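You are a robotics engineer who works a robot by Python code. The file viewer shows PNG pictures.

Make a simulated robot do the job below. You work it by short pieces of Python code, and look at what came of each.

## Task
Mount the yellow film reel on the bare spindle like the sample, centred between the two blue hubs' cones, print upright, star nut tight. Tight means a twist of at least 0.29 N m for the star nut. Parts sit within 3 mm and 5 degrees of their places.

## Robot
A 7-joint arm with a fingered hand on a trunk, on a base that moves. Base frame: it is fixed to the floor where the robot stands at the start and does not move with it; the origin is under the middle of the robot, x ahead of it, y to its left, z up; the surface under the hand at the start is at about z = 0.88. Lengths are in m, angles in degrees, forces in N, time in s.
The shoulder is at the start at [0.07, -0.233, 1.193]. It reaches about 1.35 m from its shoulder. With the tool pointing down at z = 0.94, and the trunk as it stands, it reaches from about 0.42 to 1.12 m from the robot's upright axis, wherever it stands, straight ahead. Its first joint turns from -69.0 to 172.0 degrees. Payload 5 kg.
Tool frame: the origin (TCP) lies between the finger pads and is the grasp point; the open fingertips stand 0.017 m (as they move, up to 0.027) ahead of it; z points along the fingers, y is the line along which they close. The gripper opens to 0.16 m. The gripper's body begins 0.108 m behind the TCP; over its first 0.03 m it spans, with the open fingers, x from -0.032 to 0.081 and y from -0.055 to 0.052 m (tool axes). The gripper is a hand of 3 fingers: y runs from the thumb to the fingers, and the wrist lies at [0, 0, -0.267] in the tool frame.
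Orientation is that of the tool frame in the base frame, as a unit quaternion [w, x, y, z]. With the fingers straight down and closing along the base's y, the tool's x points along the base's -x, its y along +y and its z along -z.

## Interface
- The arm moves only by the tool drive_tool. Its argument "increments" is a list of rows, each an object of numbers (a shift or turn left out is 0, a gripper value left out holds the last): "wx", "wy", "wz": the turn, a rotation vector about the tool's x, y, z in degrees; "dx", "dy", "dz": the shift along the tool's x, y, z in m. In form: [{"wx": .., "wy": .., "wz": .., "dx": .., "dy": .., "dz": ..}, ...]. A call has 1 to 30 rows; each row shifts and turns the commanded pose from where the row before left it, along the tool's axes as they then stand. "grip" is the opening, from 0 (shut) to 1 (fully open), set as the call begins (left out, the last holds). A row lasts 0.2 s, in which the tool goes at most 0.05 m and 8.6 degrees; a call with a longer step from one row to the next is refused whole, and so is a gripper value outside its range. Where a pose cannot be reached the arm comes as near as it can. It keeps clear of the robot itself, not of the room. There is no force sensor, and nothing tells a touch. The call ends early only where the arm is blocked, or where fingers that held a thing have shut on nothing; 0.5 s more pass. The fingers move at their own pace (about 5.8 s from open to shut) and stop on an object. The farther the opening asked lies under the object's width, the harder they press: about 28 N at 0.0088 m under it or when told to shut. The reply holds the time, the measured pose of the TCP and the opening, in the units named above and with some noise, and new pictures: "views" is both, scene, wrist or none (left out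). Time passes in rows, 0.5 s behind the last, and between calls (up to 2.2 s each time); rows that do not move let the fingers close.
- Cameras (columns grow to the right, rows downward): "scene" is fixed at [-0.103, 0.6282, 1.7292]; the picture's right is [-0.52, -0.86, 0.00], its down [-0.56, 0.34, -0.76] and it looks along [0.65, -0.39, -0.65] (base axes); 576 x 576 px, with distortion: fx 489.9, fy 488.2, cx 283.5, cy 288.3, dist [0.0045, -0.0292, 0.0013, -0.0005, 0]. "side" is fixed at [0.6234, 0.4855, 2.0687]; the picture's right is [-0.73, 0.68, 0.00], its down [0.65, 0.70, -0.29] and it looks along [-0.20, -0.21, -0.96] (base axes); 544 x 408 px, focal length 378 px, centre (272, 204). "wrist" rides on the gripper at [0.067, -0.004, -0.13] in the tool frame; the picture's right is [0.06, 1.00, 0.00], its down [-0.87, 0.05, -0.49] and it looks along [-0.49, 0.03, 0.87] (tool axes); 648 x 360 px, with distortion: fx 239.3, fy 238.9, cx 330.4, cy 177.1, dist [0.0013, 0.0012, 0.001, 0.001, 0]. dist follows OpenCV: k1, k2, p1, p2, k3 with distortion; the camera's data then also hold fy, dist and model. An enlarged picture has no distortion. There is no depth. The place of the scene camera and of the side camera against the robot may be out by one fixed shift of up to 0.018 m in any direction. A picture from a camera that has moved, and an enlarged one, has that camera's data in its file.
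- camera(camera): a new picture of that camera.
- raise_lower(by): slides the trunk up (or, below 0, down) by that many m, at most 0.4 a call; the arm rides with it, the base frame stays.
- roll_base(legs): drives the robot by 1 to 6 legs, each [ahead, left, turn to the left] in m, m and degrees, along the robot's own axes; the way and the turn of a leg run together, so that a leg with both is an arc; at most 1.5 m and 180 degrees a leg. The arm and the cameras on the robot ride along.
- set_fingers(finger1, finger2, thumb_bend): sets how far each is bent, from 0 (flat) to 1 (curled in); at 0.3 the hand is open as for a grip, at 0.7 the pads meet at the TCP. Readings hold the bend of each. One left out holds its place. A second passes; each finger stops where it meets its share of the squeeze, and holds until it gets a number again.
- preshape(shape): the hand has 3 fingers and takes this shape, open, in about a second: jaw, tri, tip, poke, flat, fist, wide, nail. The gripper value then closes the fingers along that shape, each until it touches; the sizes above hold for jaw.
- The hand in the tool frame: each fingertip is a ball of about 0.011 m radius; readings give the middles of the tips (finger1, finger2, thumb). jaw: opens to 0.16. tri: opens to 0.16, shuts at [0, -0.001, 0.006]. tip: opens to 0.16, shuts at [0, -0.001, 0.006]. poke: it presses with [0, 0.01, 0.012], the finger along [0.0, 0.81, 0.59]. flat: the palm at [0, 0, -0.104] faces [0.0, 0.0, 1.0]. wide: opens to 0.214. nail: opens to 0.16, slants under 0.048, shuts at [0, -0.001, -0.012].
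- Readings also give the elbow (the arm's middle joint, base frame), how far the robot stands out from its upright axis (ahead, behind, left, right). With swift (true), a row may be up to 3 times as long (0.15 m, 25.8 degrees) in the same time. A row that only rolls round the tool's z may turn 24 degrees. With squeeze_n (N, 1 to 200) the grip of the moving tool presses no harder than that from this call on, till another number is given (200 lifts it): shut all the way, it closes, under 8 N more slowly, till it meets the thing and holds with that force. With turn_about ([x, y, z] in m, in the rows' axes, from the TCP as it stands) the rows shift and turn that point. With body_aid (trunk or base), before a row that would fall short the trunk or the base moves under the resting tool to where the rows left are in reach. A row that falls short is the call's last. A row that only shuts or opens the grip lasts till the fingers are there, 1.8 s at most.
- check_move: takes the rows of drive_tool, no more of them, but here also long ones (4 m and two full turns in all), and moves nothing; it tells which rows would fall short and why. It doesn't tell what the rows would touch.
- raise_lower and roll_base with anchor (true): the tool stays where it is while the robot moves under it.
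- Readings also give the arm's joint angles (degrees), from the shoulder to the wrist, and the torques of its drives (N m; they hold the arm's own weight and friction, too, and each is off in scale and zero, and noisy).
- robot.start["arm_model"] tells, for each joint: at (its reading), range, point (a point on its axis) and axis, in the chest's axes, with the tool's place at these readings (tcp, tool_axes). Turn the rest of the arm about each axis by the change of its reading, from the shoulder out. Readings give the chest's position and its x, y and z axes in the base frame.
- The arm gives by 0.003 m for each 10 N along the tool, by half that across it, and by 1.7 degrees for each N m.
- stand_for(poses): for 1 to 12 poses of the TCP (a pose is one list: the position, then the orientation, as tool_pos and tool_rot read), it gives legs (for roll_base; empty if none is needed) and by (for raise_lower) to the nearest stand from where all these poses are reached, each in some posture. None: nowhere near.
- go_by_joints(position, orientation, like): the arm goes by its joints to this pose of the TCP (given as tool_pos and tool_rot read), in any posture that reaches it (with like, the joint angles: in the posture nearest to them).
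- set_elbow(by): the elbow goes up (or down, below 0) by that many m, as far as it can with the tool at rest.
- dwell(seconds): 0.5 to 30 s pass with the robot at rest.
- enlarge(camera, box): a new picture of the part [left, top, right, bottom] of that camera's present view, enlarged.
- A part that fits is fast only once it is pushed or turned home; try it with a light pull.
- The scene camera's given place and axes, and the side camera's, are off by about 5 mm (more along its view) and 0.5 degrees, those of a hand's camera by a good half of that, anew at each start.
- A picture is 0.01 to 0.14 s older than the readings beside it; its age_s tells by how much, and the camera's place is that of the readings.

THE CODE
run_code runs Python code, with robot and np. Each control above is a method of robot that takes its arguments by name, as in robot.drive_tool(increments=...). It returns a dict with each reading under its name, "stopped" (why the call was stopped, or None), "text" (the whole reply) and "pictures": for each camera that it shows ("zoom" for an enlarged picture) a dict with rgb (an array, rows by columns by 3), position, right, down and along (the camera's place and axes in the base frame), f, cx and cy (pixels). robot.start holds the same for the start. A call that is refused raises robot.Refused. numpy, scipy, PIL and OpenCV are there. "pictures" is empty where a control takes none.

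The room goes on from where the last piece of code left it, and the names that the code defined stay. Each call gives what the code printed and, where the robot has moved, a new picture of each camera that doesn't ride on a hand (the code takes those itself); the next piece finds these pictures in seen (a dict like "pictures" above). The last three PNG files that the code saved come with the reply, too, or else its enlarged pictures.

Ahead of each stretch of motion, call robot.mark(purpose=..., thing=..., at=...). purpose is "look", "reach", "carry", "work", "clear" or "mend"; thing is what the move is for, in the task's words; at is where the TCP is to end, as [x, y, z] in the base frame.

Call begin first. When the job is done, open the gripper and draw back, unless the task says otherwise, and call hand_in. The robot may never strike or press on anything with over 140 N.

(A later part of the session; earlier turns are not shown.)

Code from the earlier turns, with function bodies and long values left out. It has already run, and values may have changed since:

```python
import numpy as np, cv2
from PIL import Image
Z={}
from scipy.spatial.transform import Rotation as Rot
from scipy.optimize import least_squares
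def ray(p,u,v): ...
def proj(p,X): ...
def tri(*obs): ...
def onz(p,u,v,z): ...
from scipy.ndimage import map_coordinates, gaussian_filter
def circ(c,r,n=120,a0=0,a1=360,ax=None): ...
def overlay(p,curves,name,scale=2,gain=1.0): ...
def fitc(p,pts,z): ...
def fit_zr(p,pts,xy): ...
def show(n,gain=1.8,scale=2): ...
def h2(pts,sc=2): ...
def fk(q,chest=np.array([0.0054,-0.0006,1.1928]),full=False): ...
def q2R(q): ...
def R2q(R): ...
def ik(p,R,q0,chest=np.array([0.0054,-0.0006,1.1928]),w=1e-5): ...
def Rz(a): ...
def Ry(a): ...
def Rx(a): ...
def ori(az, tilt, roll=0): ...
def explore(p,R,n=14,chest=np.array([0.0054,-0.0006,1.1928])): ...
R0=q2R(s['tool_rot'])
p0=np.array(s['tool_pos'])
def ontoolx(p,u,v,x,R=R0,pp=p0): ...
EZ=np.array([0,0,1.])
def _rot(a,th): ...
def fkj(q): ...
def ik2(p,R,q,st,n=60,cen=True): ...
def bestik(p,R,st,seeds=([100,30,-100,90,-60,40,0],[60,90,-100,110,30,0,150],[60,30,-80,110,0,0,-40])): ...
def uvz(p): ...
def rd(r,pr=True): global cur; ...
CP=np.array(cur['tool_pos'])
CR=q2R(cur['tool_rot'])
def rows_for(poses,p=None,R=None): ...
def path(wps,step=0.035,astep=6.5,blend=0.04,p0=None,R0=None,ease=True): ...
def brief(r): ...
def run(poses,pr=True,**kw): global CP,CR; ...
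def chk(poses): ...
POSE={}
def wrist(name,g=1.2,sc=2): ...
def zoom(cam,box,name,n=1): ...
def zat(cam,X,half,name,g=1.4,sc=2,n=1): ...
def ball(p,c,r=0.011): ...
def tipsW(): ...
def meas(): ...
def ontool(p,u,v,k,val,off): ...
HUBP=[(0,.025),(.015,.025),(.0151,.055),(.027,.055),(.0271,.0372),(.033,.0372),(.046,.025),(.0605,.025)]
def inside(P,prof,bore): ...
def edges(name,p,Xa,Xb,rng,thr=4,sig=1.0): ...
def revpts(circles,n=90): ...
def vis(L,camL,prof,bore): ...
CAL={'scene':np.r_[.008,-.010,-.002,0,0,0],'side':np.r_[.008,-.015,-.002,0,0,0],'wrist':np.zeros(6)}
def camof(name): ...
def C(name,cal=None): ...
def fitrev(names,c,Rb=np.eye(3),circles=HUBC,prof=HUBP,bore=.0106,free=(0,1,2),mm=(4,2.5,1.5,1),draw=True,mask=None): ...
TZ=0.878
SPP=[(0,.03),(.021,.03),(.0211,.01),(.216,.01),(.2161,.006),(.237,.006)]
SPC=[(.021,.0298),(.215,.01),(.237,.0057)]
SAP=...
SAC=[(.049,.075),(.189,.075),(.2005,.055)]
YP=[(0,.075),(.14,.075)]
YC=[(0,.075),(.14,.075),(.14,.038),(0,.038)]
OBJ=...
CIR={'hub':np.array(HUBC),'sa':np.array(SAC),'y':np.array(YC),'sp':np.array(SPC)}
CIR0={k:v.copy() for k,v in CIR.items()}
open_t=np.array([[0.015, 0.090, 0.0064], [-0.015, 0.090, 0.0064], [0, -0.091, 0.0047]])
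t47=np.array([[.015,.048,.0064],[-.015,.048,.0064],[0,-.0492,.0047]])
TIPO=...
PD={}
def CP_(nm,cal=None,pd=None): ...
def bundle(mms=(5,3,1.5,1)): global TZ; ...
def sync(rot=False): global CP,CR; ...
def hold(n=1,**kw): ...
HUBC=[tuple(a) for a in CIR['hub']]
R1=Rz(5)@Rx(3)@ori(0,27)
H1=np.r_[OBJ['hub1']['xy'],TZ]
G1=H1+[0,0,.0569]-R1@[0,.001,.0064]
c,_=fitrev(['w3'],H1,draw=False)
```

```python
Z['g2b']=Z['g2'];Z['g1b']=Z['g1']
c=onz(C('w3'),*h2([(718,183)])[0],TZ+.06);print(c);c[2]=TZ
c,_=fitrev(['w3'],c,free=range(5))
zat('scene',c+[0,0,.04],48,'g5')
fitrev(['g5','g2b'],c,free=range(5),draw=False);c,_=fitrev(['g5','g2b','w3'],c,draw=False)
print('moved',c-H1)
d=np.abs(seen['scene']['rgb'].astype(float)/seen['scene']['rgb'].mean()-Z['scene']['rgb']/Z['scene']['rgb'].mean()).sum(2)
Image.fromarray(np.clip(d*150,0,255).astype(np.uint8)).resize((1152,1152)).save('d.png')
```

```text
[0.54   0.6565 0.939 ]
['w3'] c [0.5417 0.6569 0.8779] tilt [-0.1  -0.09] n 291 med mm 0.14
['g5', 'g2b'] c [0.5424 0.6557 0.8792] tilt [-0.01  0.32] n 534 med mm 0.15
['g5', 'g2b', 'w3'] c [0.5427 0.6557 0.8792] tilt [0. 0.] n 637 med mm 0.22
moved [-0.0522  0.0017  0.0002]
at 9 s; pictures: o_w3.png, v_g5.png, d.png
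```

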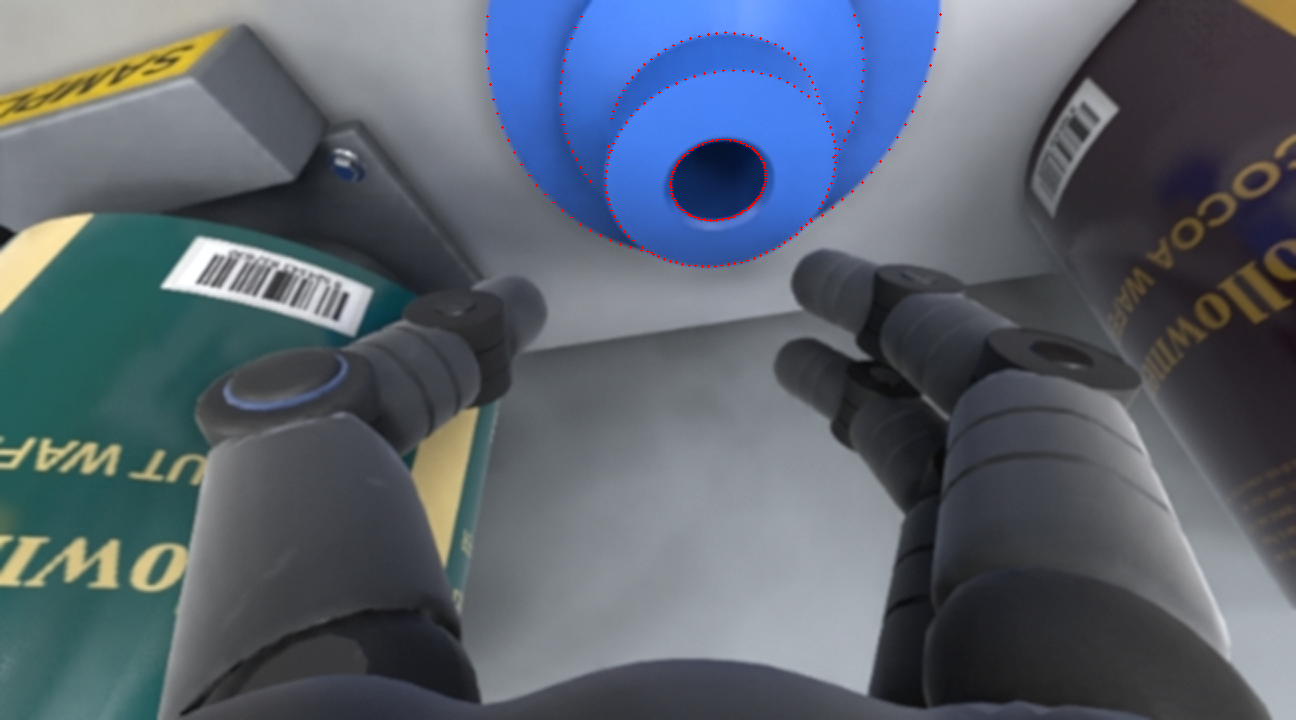

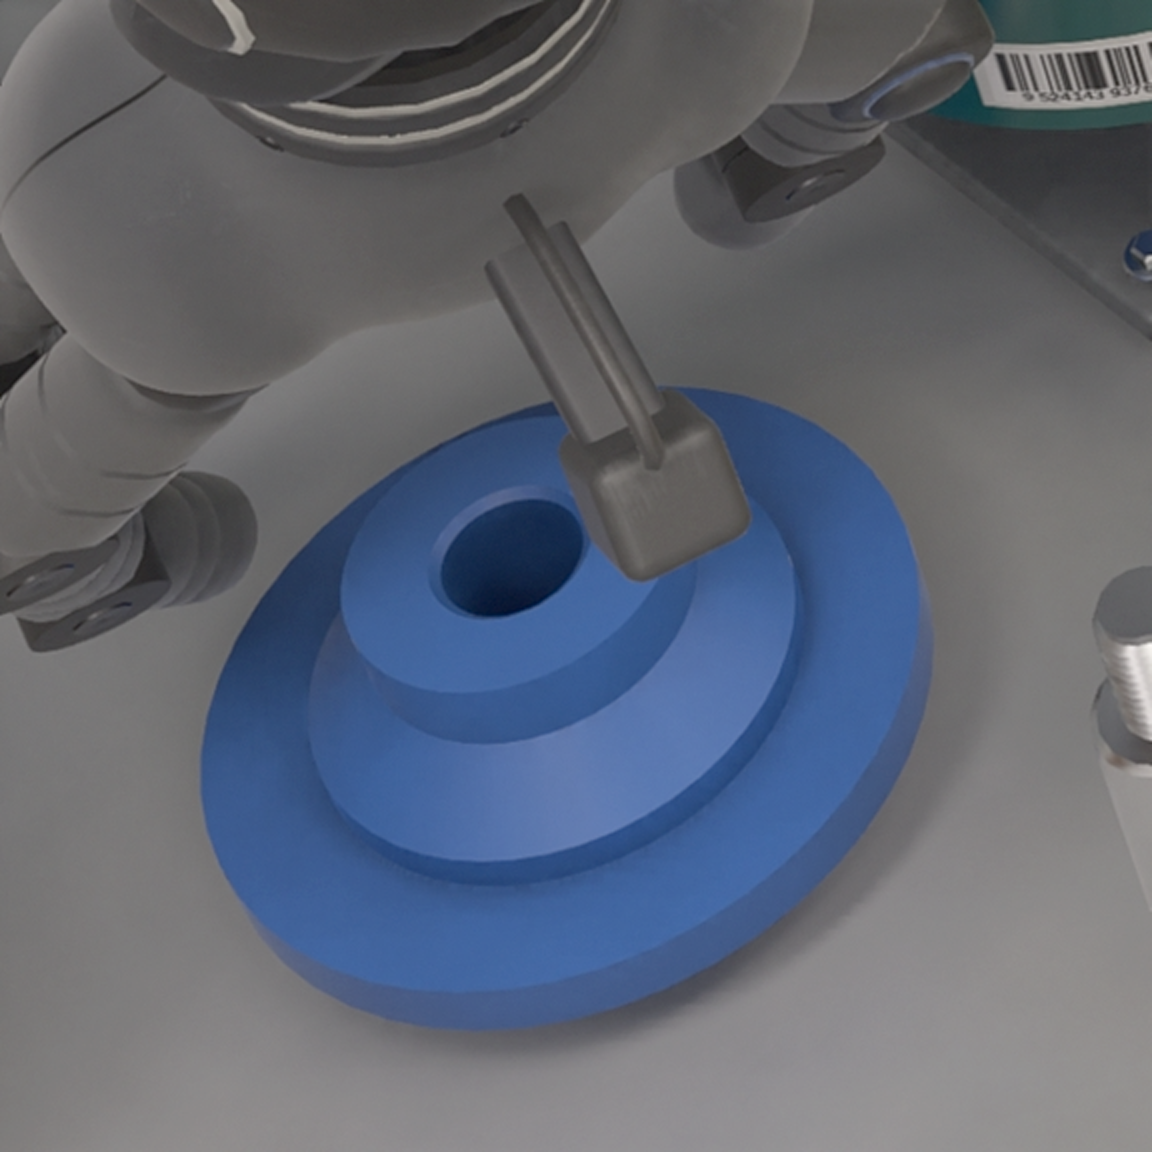

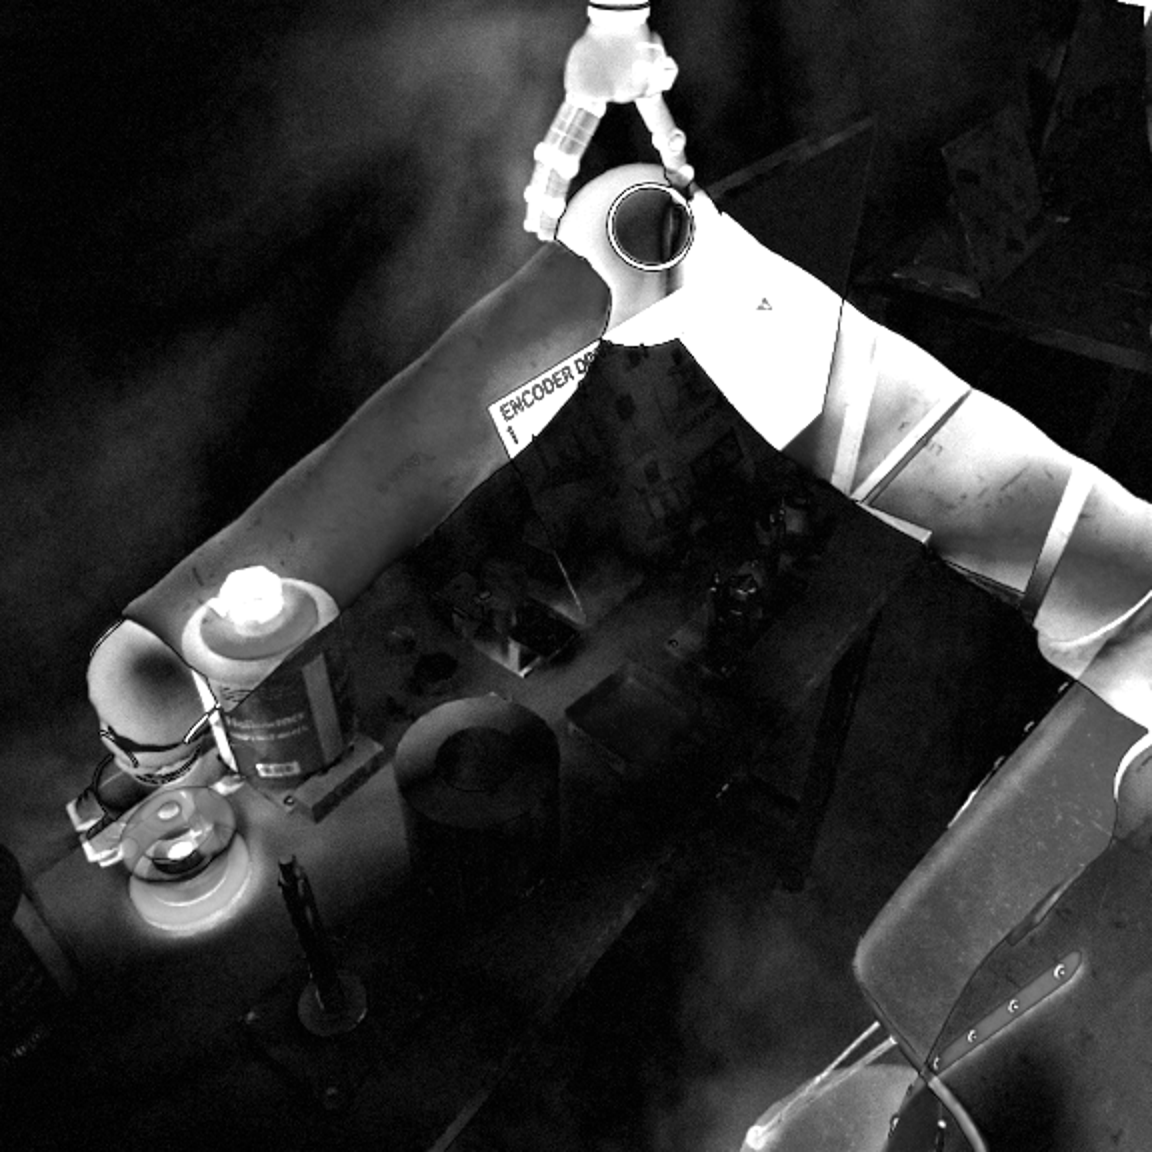

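```python
def stand(): return (cur['chest position'][0],cur['chest position'][1],cur['robot x, y, heading'][2],cur['chest position'][2])
H1=np.array([.5424,.6560,TZ]);G1=H1+[0,0,.0569]-R1@[0,.001,.0064]
q,e,pts=ik2(G1,R1,cur['joint angles'],stand(),cen=False);SP=np.r_[OBJ['spin']['xy'],TZ]
print(pts[3:],np.linalg.norm(pts[3:]-(SP+[0,0,.237]),axis=1))
robot.mark(purpose="mend",thing="lower blue hub",at=G1.tolist())
CP=(CP+np.array(cur['tool_pos'])*2)/3
run(path([(G1,R1)],step=.016))
wrist('w4');zat('side',H1+[0,0,.06],34,'g6');zat('scene',H1+[0,0,.06],48,'g7')
c,_=fitrev(['w4'],H1,draw=False);print('tips rel hub',((tipsW()-c)@Rz(5)*1e3).round(1))
```

```text
[[0.4225 0.2503 1.4657]
 [0.3709 0.6187 1.2583]
 [0.4201 0.6316 1.179 ]
 [0.4447 0.6363 1.1301]] [0.4885 0.1474 0.1031 0.1059]
t 10.4 stop None pos [0.5404, 0.654, 0.9422] err mm [ 0.8 -0.5  0.6] deg [-0.29  0.01 -0.1 ] w 0.0744
  q [122.5, -11.6, -120.8, 90.7, -62.6, 6.0, 117.2] tq [45.01, 14.53, 13.29, -12.61, -0.52, -0.49, 0.48]
  tips [[0.0155, 0.0481, 0.0063], [-0.0146, 0.0479, 0.0064], [0.0006, -0.0494, 0.0047]] bend [0.51, 0.51, 0.51] elbow [0.4208, 0.2494, 1.4681] chest z 1.1922
['w4'] c [0.5428 0.6578 0.8783] tilt [0. 0.] n 366 med mm 0.23
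tips rel hub [[-13.6  45.1  53.5]
 [ 13.3  44.2  67. ]
 [ -1.2 -52.7  57.1]]
at 10 s; pictures: scene, side, v_w4.png, v_g6.png, v_g7.png
```

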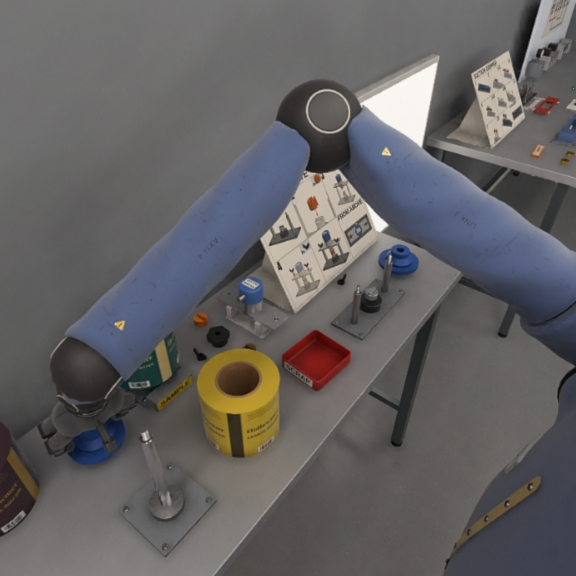

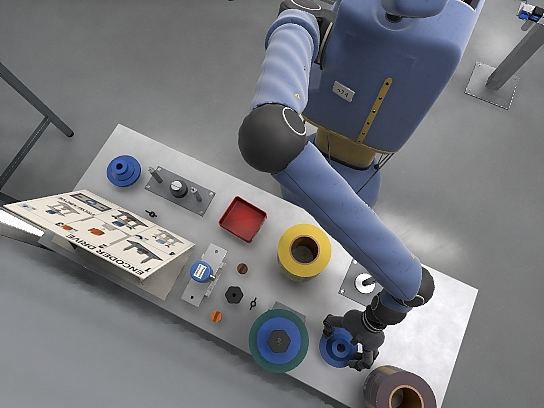

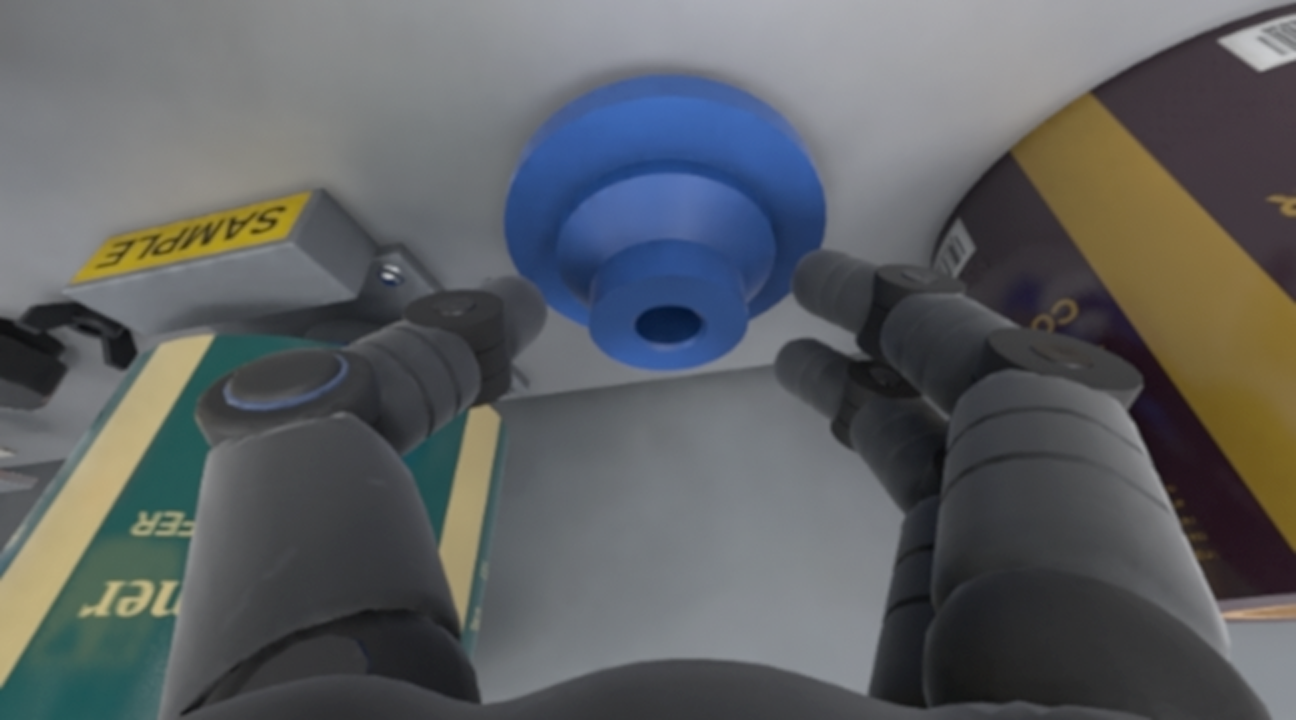

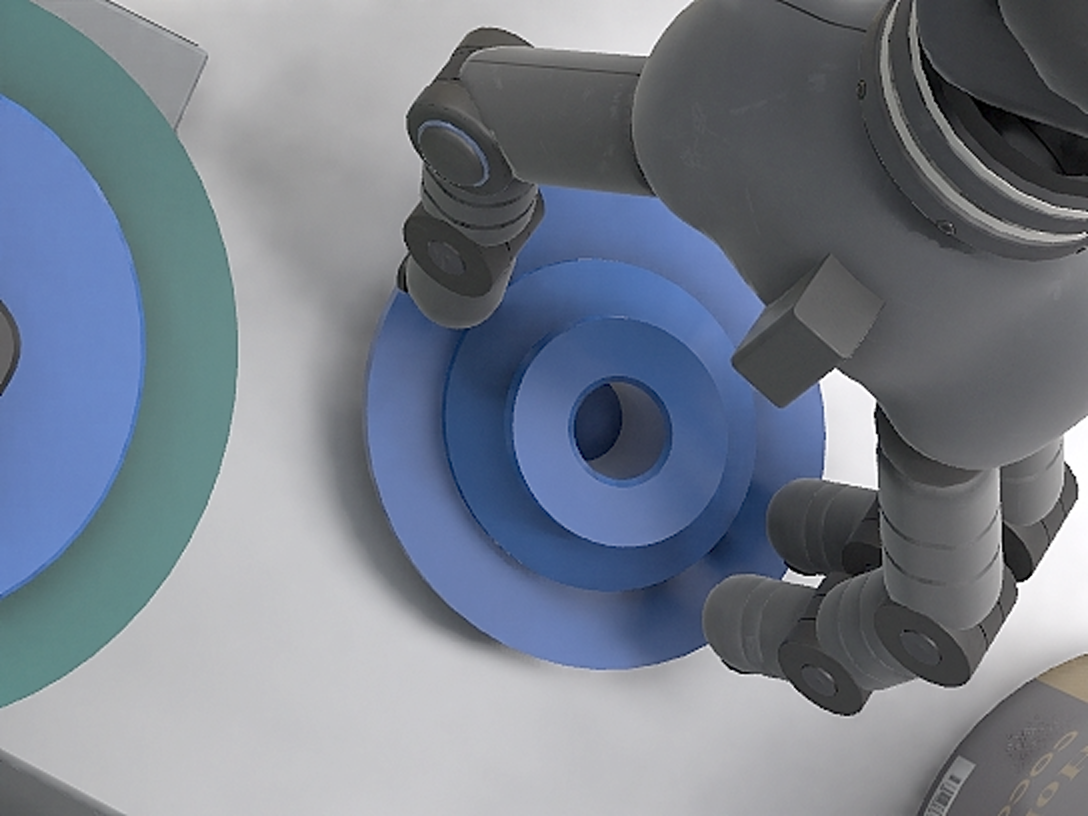

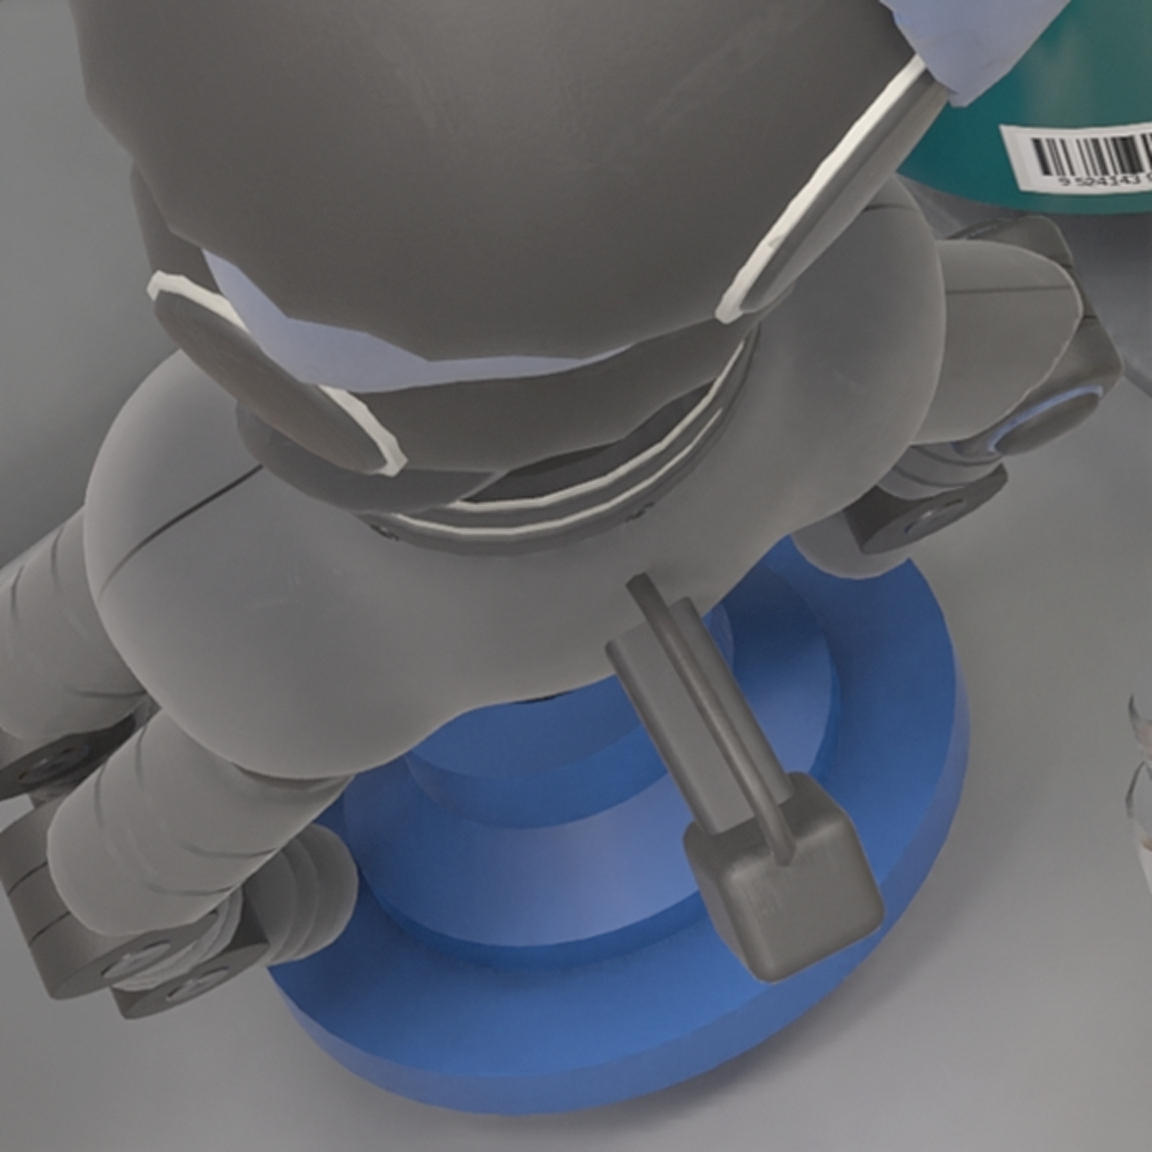

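```python
robot.mark(purpose="reach",thing="lower blue hub",at=G1.tolist())
g=CP+[0,.0014,-.0008]
run([(g,R1)]*8,grip=0,squeeze_n=14)
wrist('w5');zat('side',H1+[0,0,.06],34,'g8')
c,Rh=fitrev(['w5'],H1,draw=False,free=range(5));print('tips rel hub',((tipsW()-c)@Rh@Rz(5)*1e3).round(1))
fitrev(['w4'],H1,draw=False,free=range(5));fitrev(['g8'],H1,draw=False,free=(0,1,3,4));fitrev(['g6'],H1,draw=False,free=(0,1,3,4));
```

```text
t 12.3 stop None pos [0.5394, 0.6549, 0.942] err mm [-0.2 -1.   1.2] deg [-0.18  0.13 -0.07] w 0.0414
  q [122.3, -11.7, -120.7, 90.6, -62.6, 6.0, 117.2] tq [44.83, 12.68, 11.47, -12.94, -0.64, -0.63, 0.27]
  tips [[0.0139, 0.0306, 0.0065], [-0.0156, 0.0304, 0.0056], [-0.0002, -0.0315, 0.0049]] bend [0.6, 0.6, 0.6] elbow [0.4199, 0.2485, 1.4675] chest z 1.1922
['w5'] c [0.5423 0.6571 0.8782] tilt [-1.71  0.26] n 333 med mm 0.19
tips rel hub [[-12.9  27.7  54. ]
 [ 12.9  26.3  68.2]
 [ -1.1 -34.9  56.9]]
['w4'] c [0.5423 0.6576 0.8783] tilt [-0.22  0.78] n 365 med mm 0.19
['g8'] c [0.5427 0.6564 0.879 ] tilt [-1.21 -0.58] n 353 med mm 0.11
['g6'] c [0.5427 0.6558 0.879 ] tilt [ 0.01 -0.06] n 392 med mm 0.11
at 12 s; pictures: scene, side, v_w5.png, v_g8.png
```

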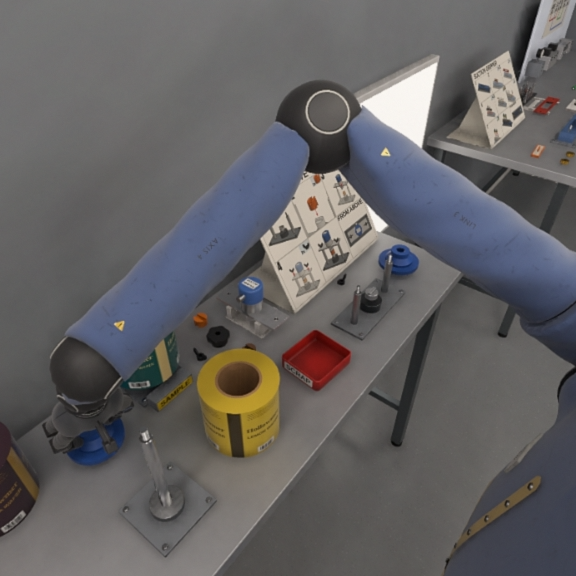

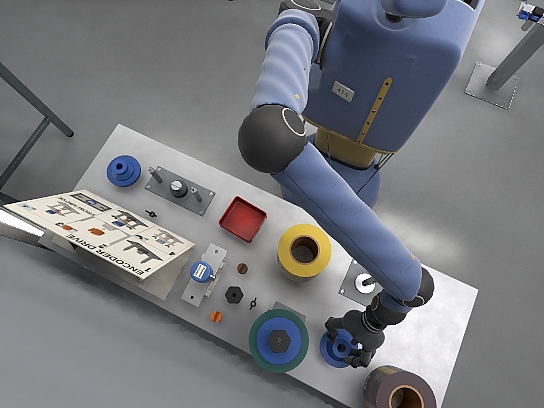

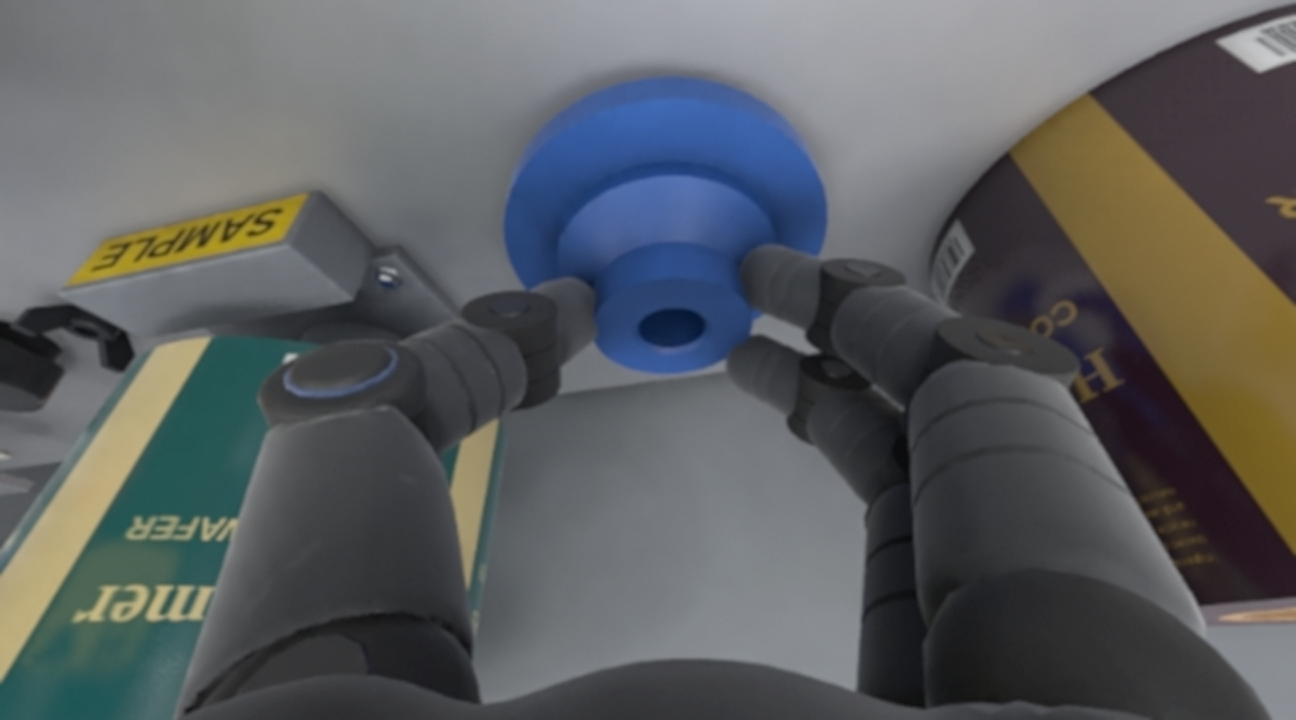

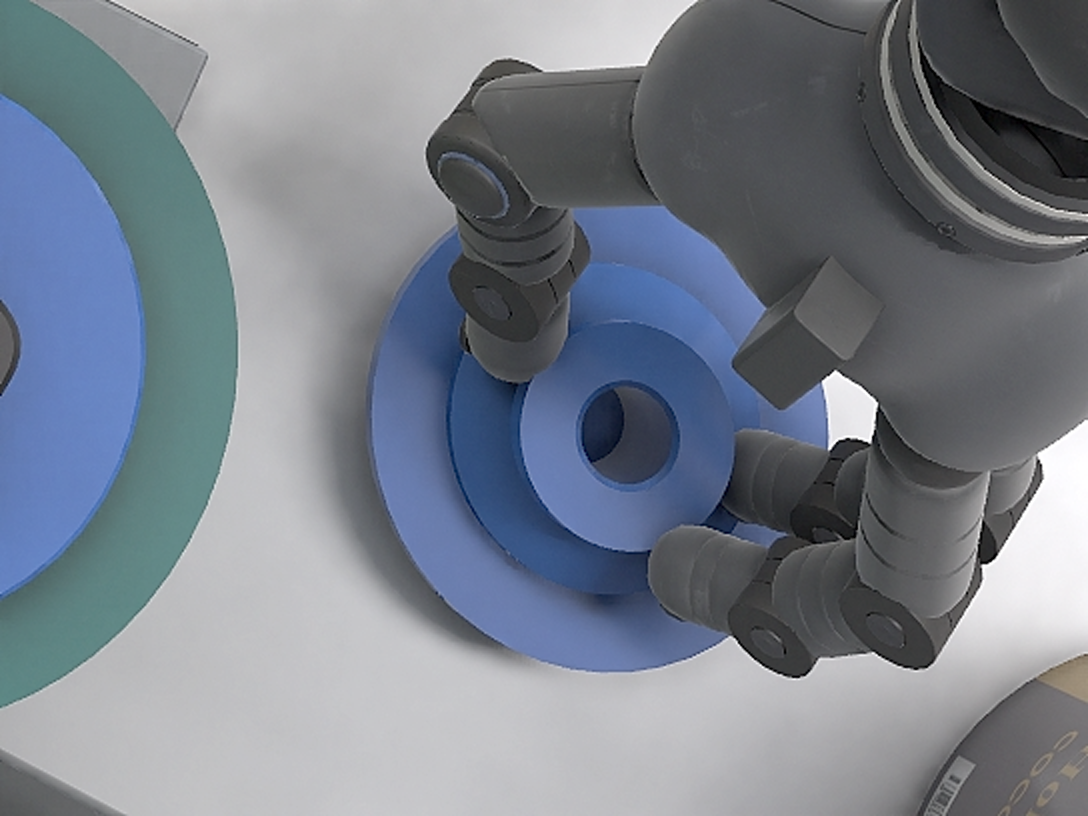

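```python
pm,Rm=meas();HT=Rm.T@(c-pm);HR=Rm.T@Rh
def inhand(name,**kw):
    global HT,HR
    wrist(name);pm,Rm=meas();c,Rh=fitrev([name],pm+Rm@HT,Rm@HR,free=range(5),**kw)
    t,r=Rm.T@(c-pm),Rm.T@Rh;d=np.linalg.norm(t-HT);a=np.degrees(np.arccos(np.clip(r[:,2]@HR[:,2],-1,1)));HT,HR=t,r
    print('in hand',(t*1e3).round(1),'shift mm',round(d*1e3,1),'deg',round(a,1),'axis',Rh[:,2]);return d,a
R2=Rz(57)@R1
hov=SP+[0,0,.247]-R2@HT
robot.mark(purpose="carry",thing="lower blue hub",at=(SP+[0,0,.021]-R2@HT).tolist())
run(path([(CP+[0,0,.05],R1)],step=.02))
d,a=inhand('w6')
if d<.004 and a<4:
    ax=R2@HR[:,2];R2=Rot.from_rotvec(np.cross(ax,EZ)).as_matrix()@R2;hov=SP+[0,0,.247]-R2@HT
    ps=path([(np.r_[CP[:2]+[-.02,0],1.225],Rz(15)@R1),(hov+[0,0,.035],R2),(hov,R2)],step=.032,blend=.04);chk(ps);run(ps)
    inhand('w7');zat('scene',SP+[0,0,.26],56,'g9');zat('side',SP+[0,0,.27],36,'g10')
```

```text
t 13.7 stop None pos [0.539, 0.6571, 0.9916] err mm [-0.6  1.2  0.8] deg [-0.29  0.12 -0.1 ] w 0.0378
  q [125.4, -10.7, -118.8, 90.1, -64.2, 9.2, 115.6] tq [49.03, 15.21, 13.47, -14.67, -0.76, -0.83, 0.23]
  tips [[0.0144, 0.0308, 0.0067], [-0.0146, 0.0262, 0.0063], [-0.0001, -0.0301, 0.004]] bend [0.6, 0.63, 0.6] elbow [0.4085, 0.2359, 1.497] chest z 1.1934
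['w6'] c [0.5343 0.653  0.9257] tilt [-6.03  9.22] n 335 med mm 0.33
in hand [34.2 -6.8 56.3] shift mm 10.0 deg 11.0 axis [0.1641 0.136  0.977 ]
at 14 s; pictures: scene, side, v_w6.png, o_w6.png
```

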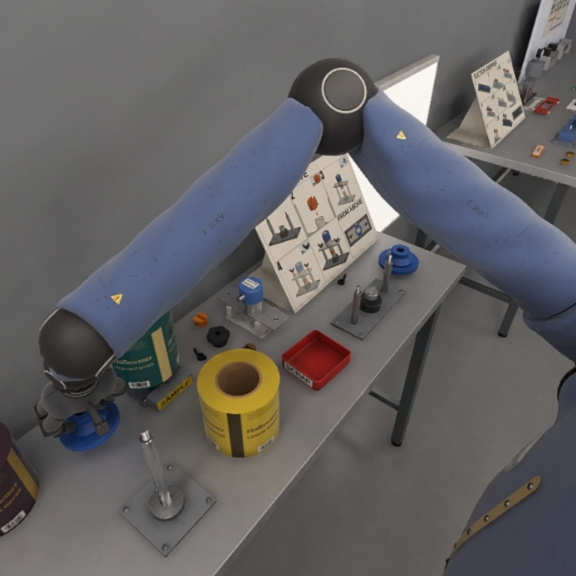

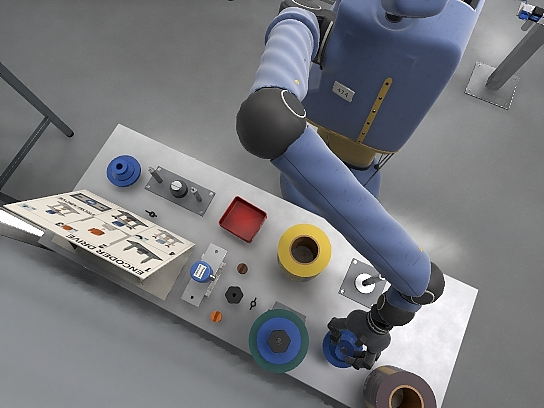

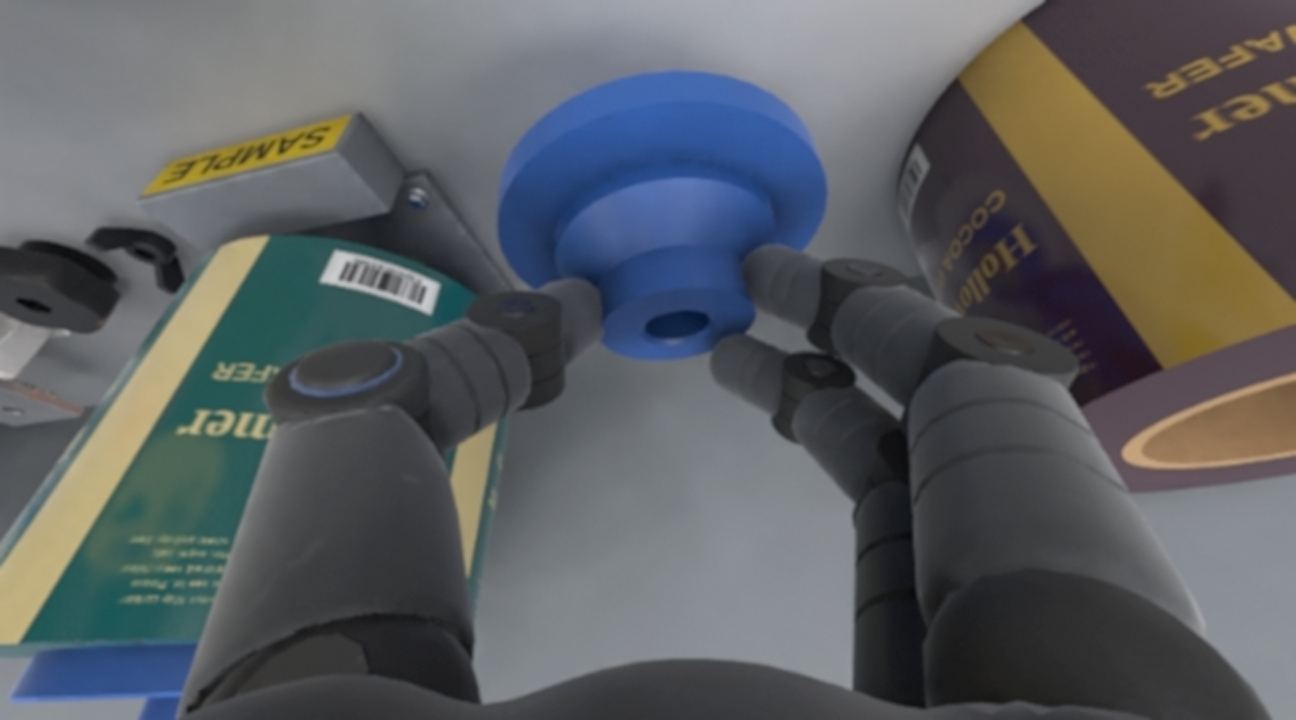

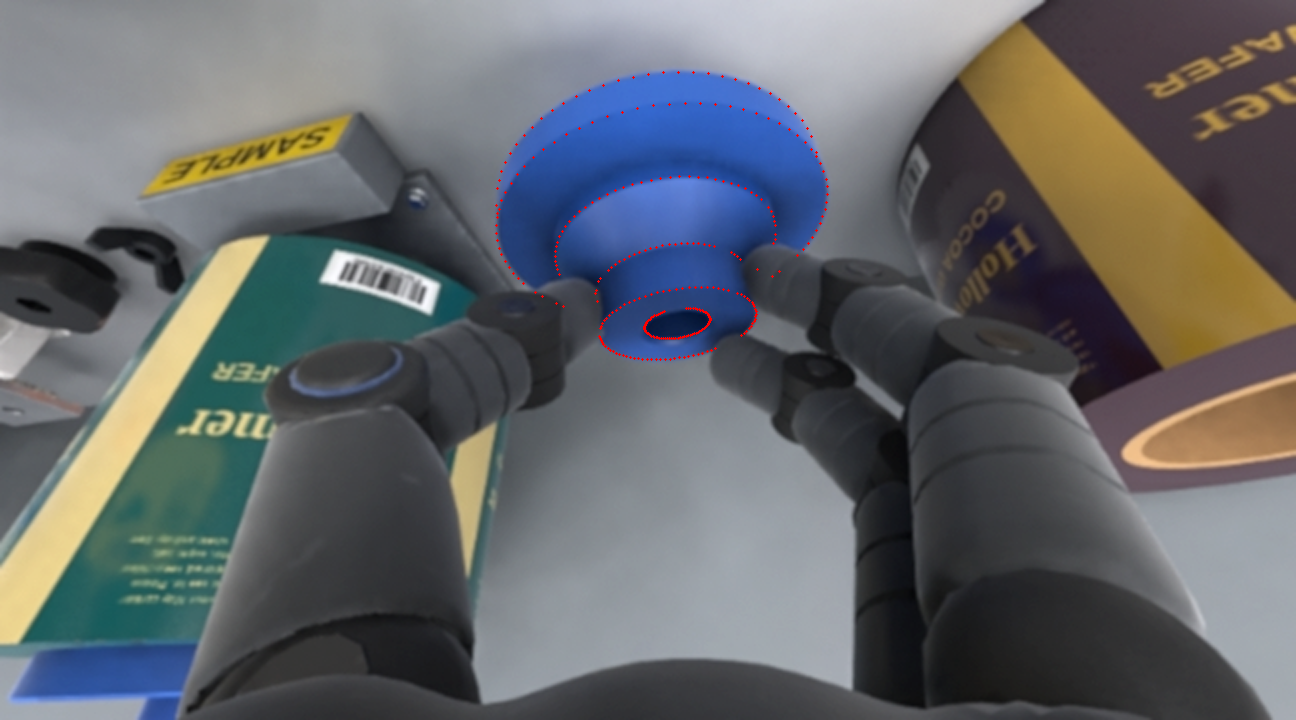

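```python
inhand('w6b',draw=False)
def tipsH():
    T=(np.array(cur['fingertips'])-HT)@HR
    return np.c_[np.hypot(T[:,0],T[:,1])*1e3,np.degrees(np.arctan2(T[:,1],T[:,0])),T[:,2]*1e3].round(1)
print(tipsH())
pm,Rm=meas();zat('side',pm,30,'g9');zat('wrist',pm+Rm@[0,0,.01],70,'g10')
fitrev(['g9'],pm+Rm@HT,Rm@HR,free=(0,1,3,4),draw=False);fitrev(['g10'],pm+Rm@HT,Rm@HR,free=range(5),draw=False);
```

```text
['w6b'] c [0.5343 0.653  0.9257] tilt [ 0.01 -0.01] n 336 med mm 0.31
in hand [34.2 -6.8 56.3] shift mm 0.0 deg 0.0 axis [0.1639 0.1358 0.9771]
[[ 31.7 122.4  57.1]
 [ 22.6  73.2  73.9]
 [ 33.7 -91.3  57.6]]
['g9'] c [0.5348 0.6531 0.9257] tilt [ 0.6  -0.46] n 337 med mm 0.14
['g10'] c [0.5351 0.6536 0.9255] tilt [ 0.32 -0.24] n 252 med mm 0.12
at 14 s; pictures: v_w6b.png, v_g9.png, v_g10.png
```

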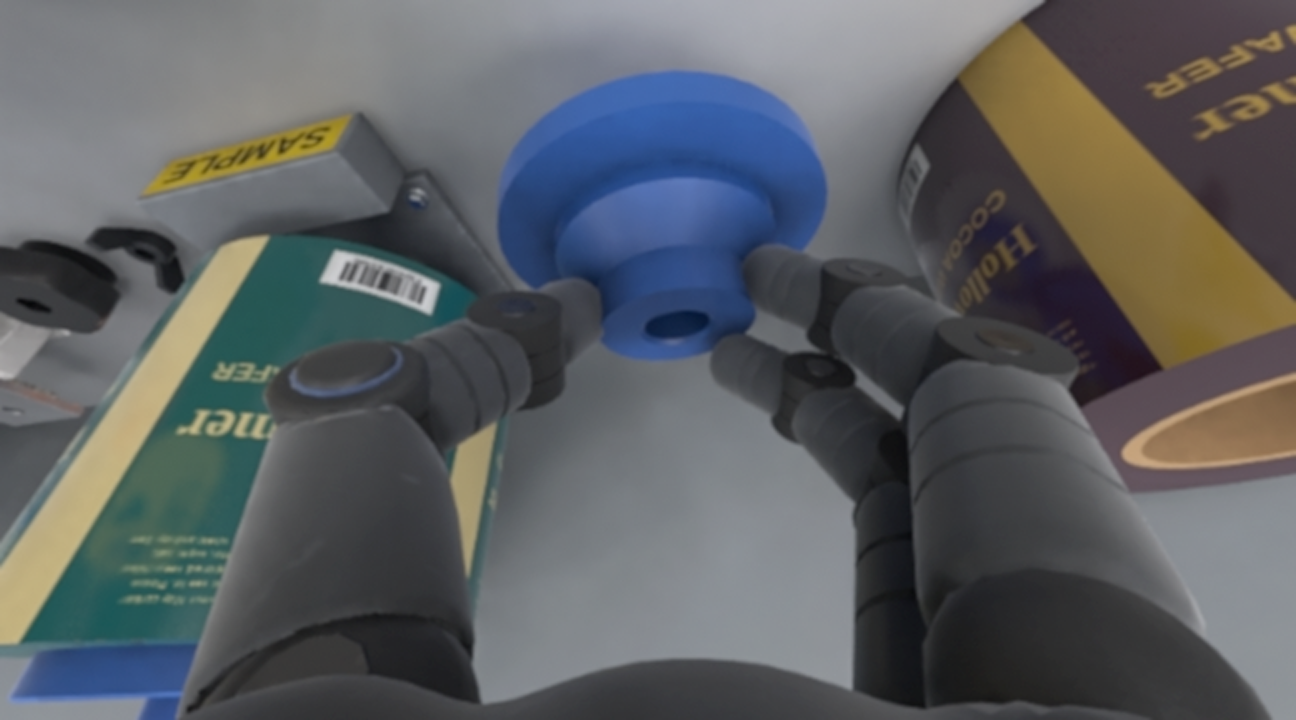

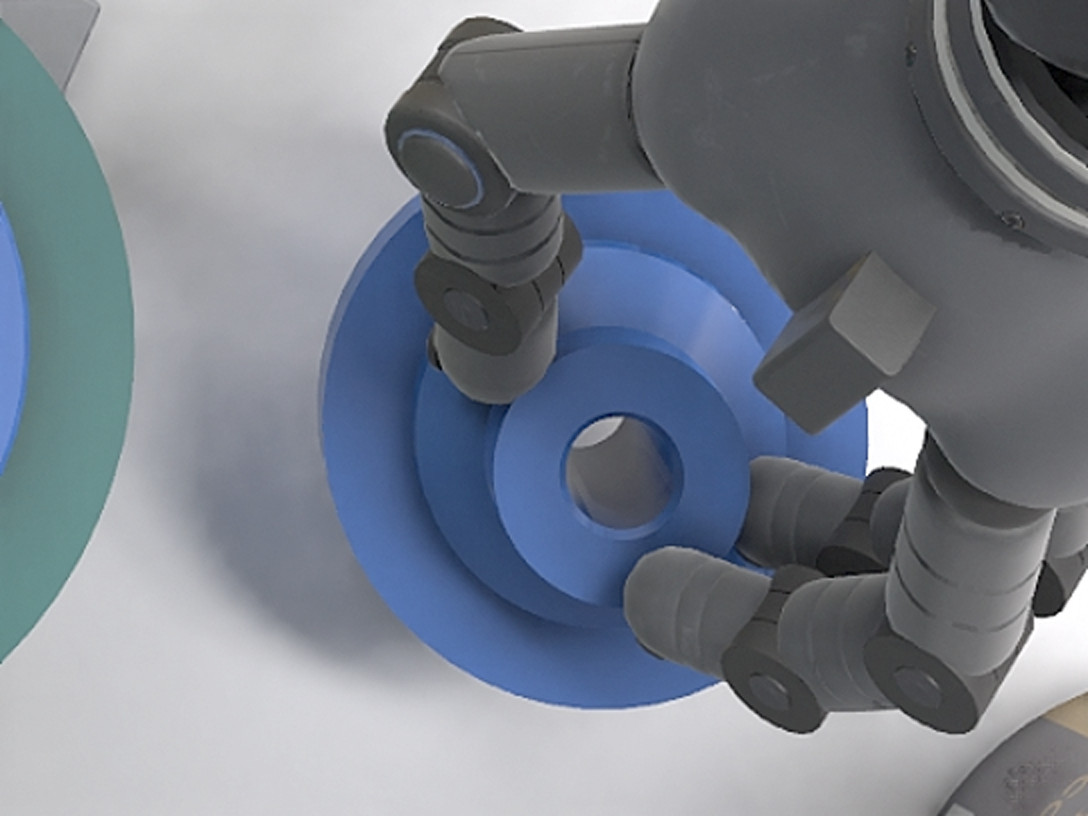

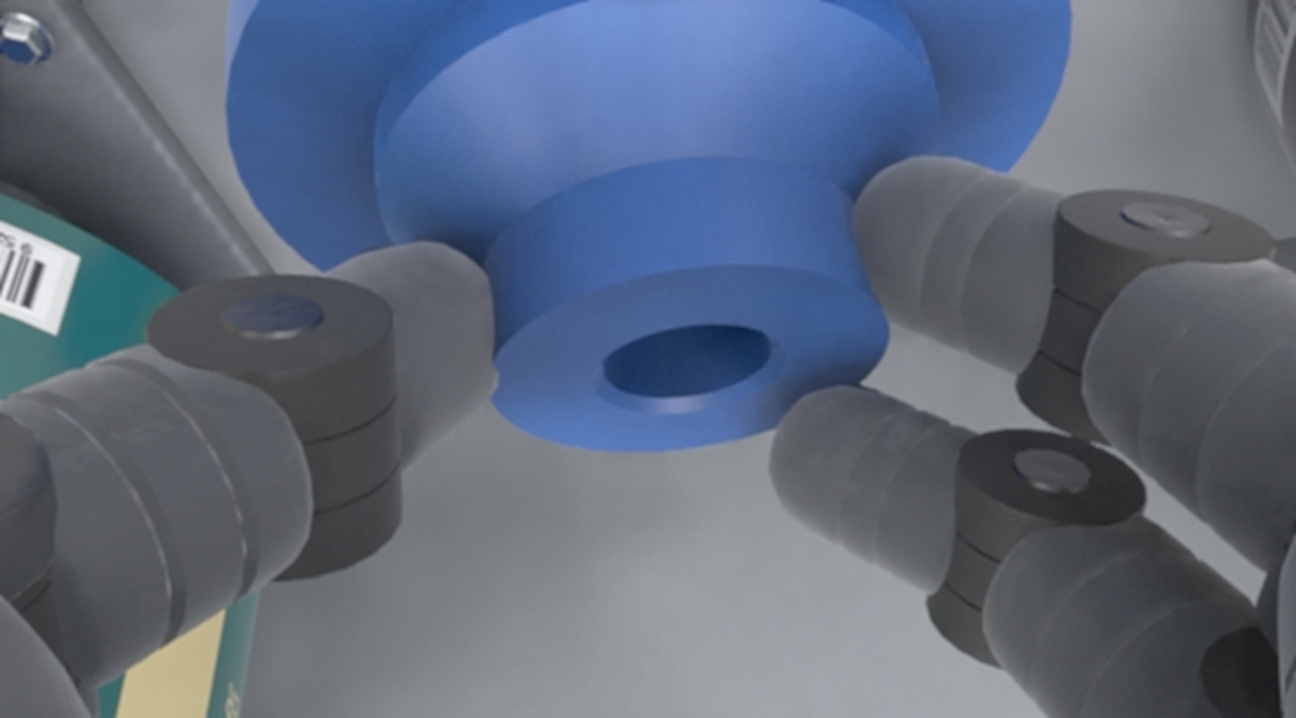

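```python
g=CP+[0,0,-.0485]
robot.mark(purpose="mend",thing="lower blue hub",at=g.tolist())
run(path([(g,R1)],step=.013))
hold(1,grip=.43)
wrist('w7');zat('side',H1+[0,0,.06],34,'g8')
c,Rh=fitrev(['w7'],H1,draw=False,free=range(5),mm=(8,5,3,1.5,1));c2,_=fitrev(['g8'],np.r_[c[:2],TZ],draw=False,free=(0,1));c,_=fitrev(['w7'],c,draw=False)
overlay(C('g8'),[ball('g8',t,.0105) for t in tipsW()],'o1',gain=1.3)
zat('wrist',CP+CR@[0,0,.01],70,'g10');overlay(C('g10'),[ball('g10',t,.0105) for t in tipsW()],'o2',gain=1.3)
```

```text
t 15.2 stop None pos [0.5387, 0.6547, 0.9461] err mm [-0.9 -1.2  3.8] deg [ 0.03 -0.12  0.09] w 0.0383
  q [122.5, -11.6, -120.4, 90.6, -62.9, 5.9, 117.2] tq [40.34, 12.89, 11.85, -10.58, -0.31, 0.04, 0.35]
  tips [[0.0153, 0.0307, 0.0061], [-0.0153, 0.0253, 0.0054], [-0.0001, -0.0301, 0.004]] bend [0.6, 0.63, 0.6] elbow [0.4204, 0.2502, 1.4699] chest z 1.1923
t 16.7 stop None pos [0.5398, 0.6557, 0.9429] err mm [ 0.2 -0.2  0.6] deg [-0.1   0.24  0.07] w 0.0697
  q [122.2, -11.7, -120.6, 90.5, -62.9, 5.9, 117.0] tq [44.91, 12.57, 11.6, -12.7, -0.89, -0.68, 0.75]
  tips [[0.0155, 0.0458, 0.0059], [-0.0143, 0.0454, 0.0058], [0.0004, -0.0457, 0.0037]] bend [0.53, 0.52, 0.52] elbow [0.4188, 0.2496, 1.4671] chest z 1.192
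['w7'] c [0.5487 0.6621 0.877 ] tilt [ 2.56 -1.65] n 120 med mm 0.56
['g8'] c [0.5455 0.6605 0.879 ] tilt [0. 0.] n 135 med mm 0.44
['w7'] c [0.5521 0.6635 0.8743] tilt [0. 0.] n 114 med mm 0.61
at 17 s; pictures: scene, side, o1.png, v_g10.png, o2.png
```

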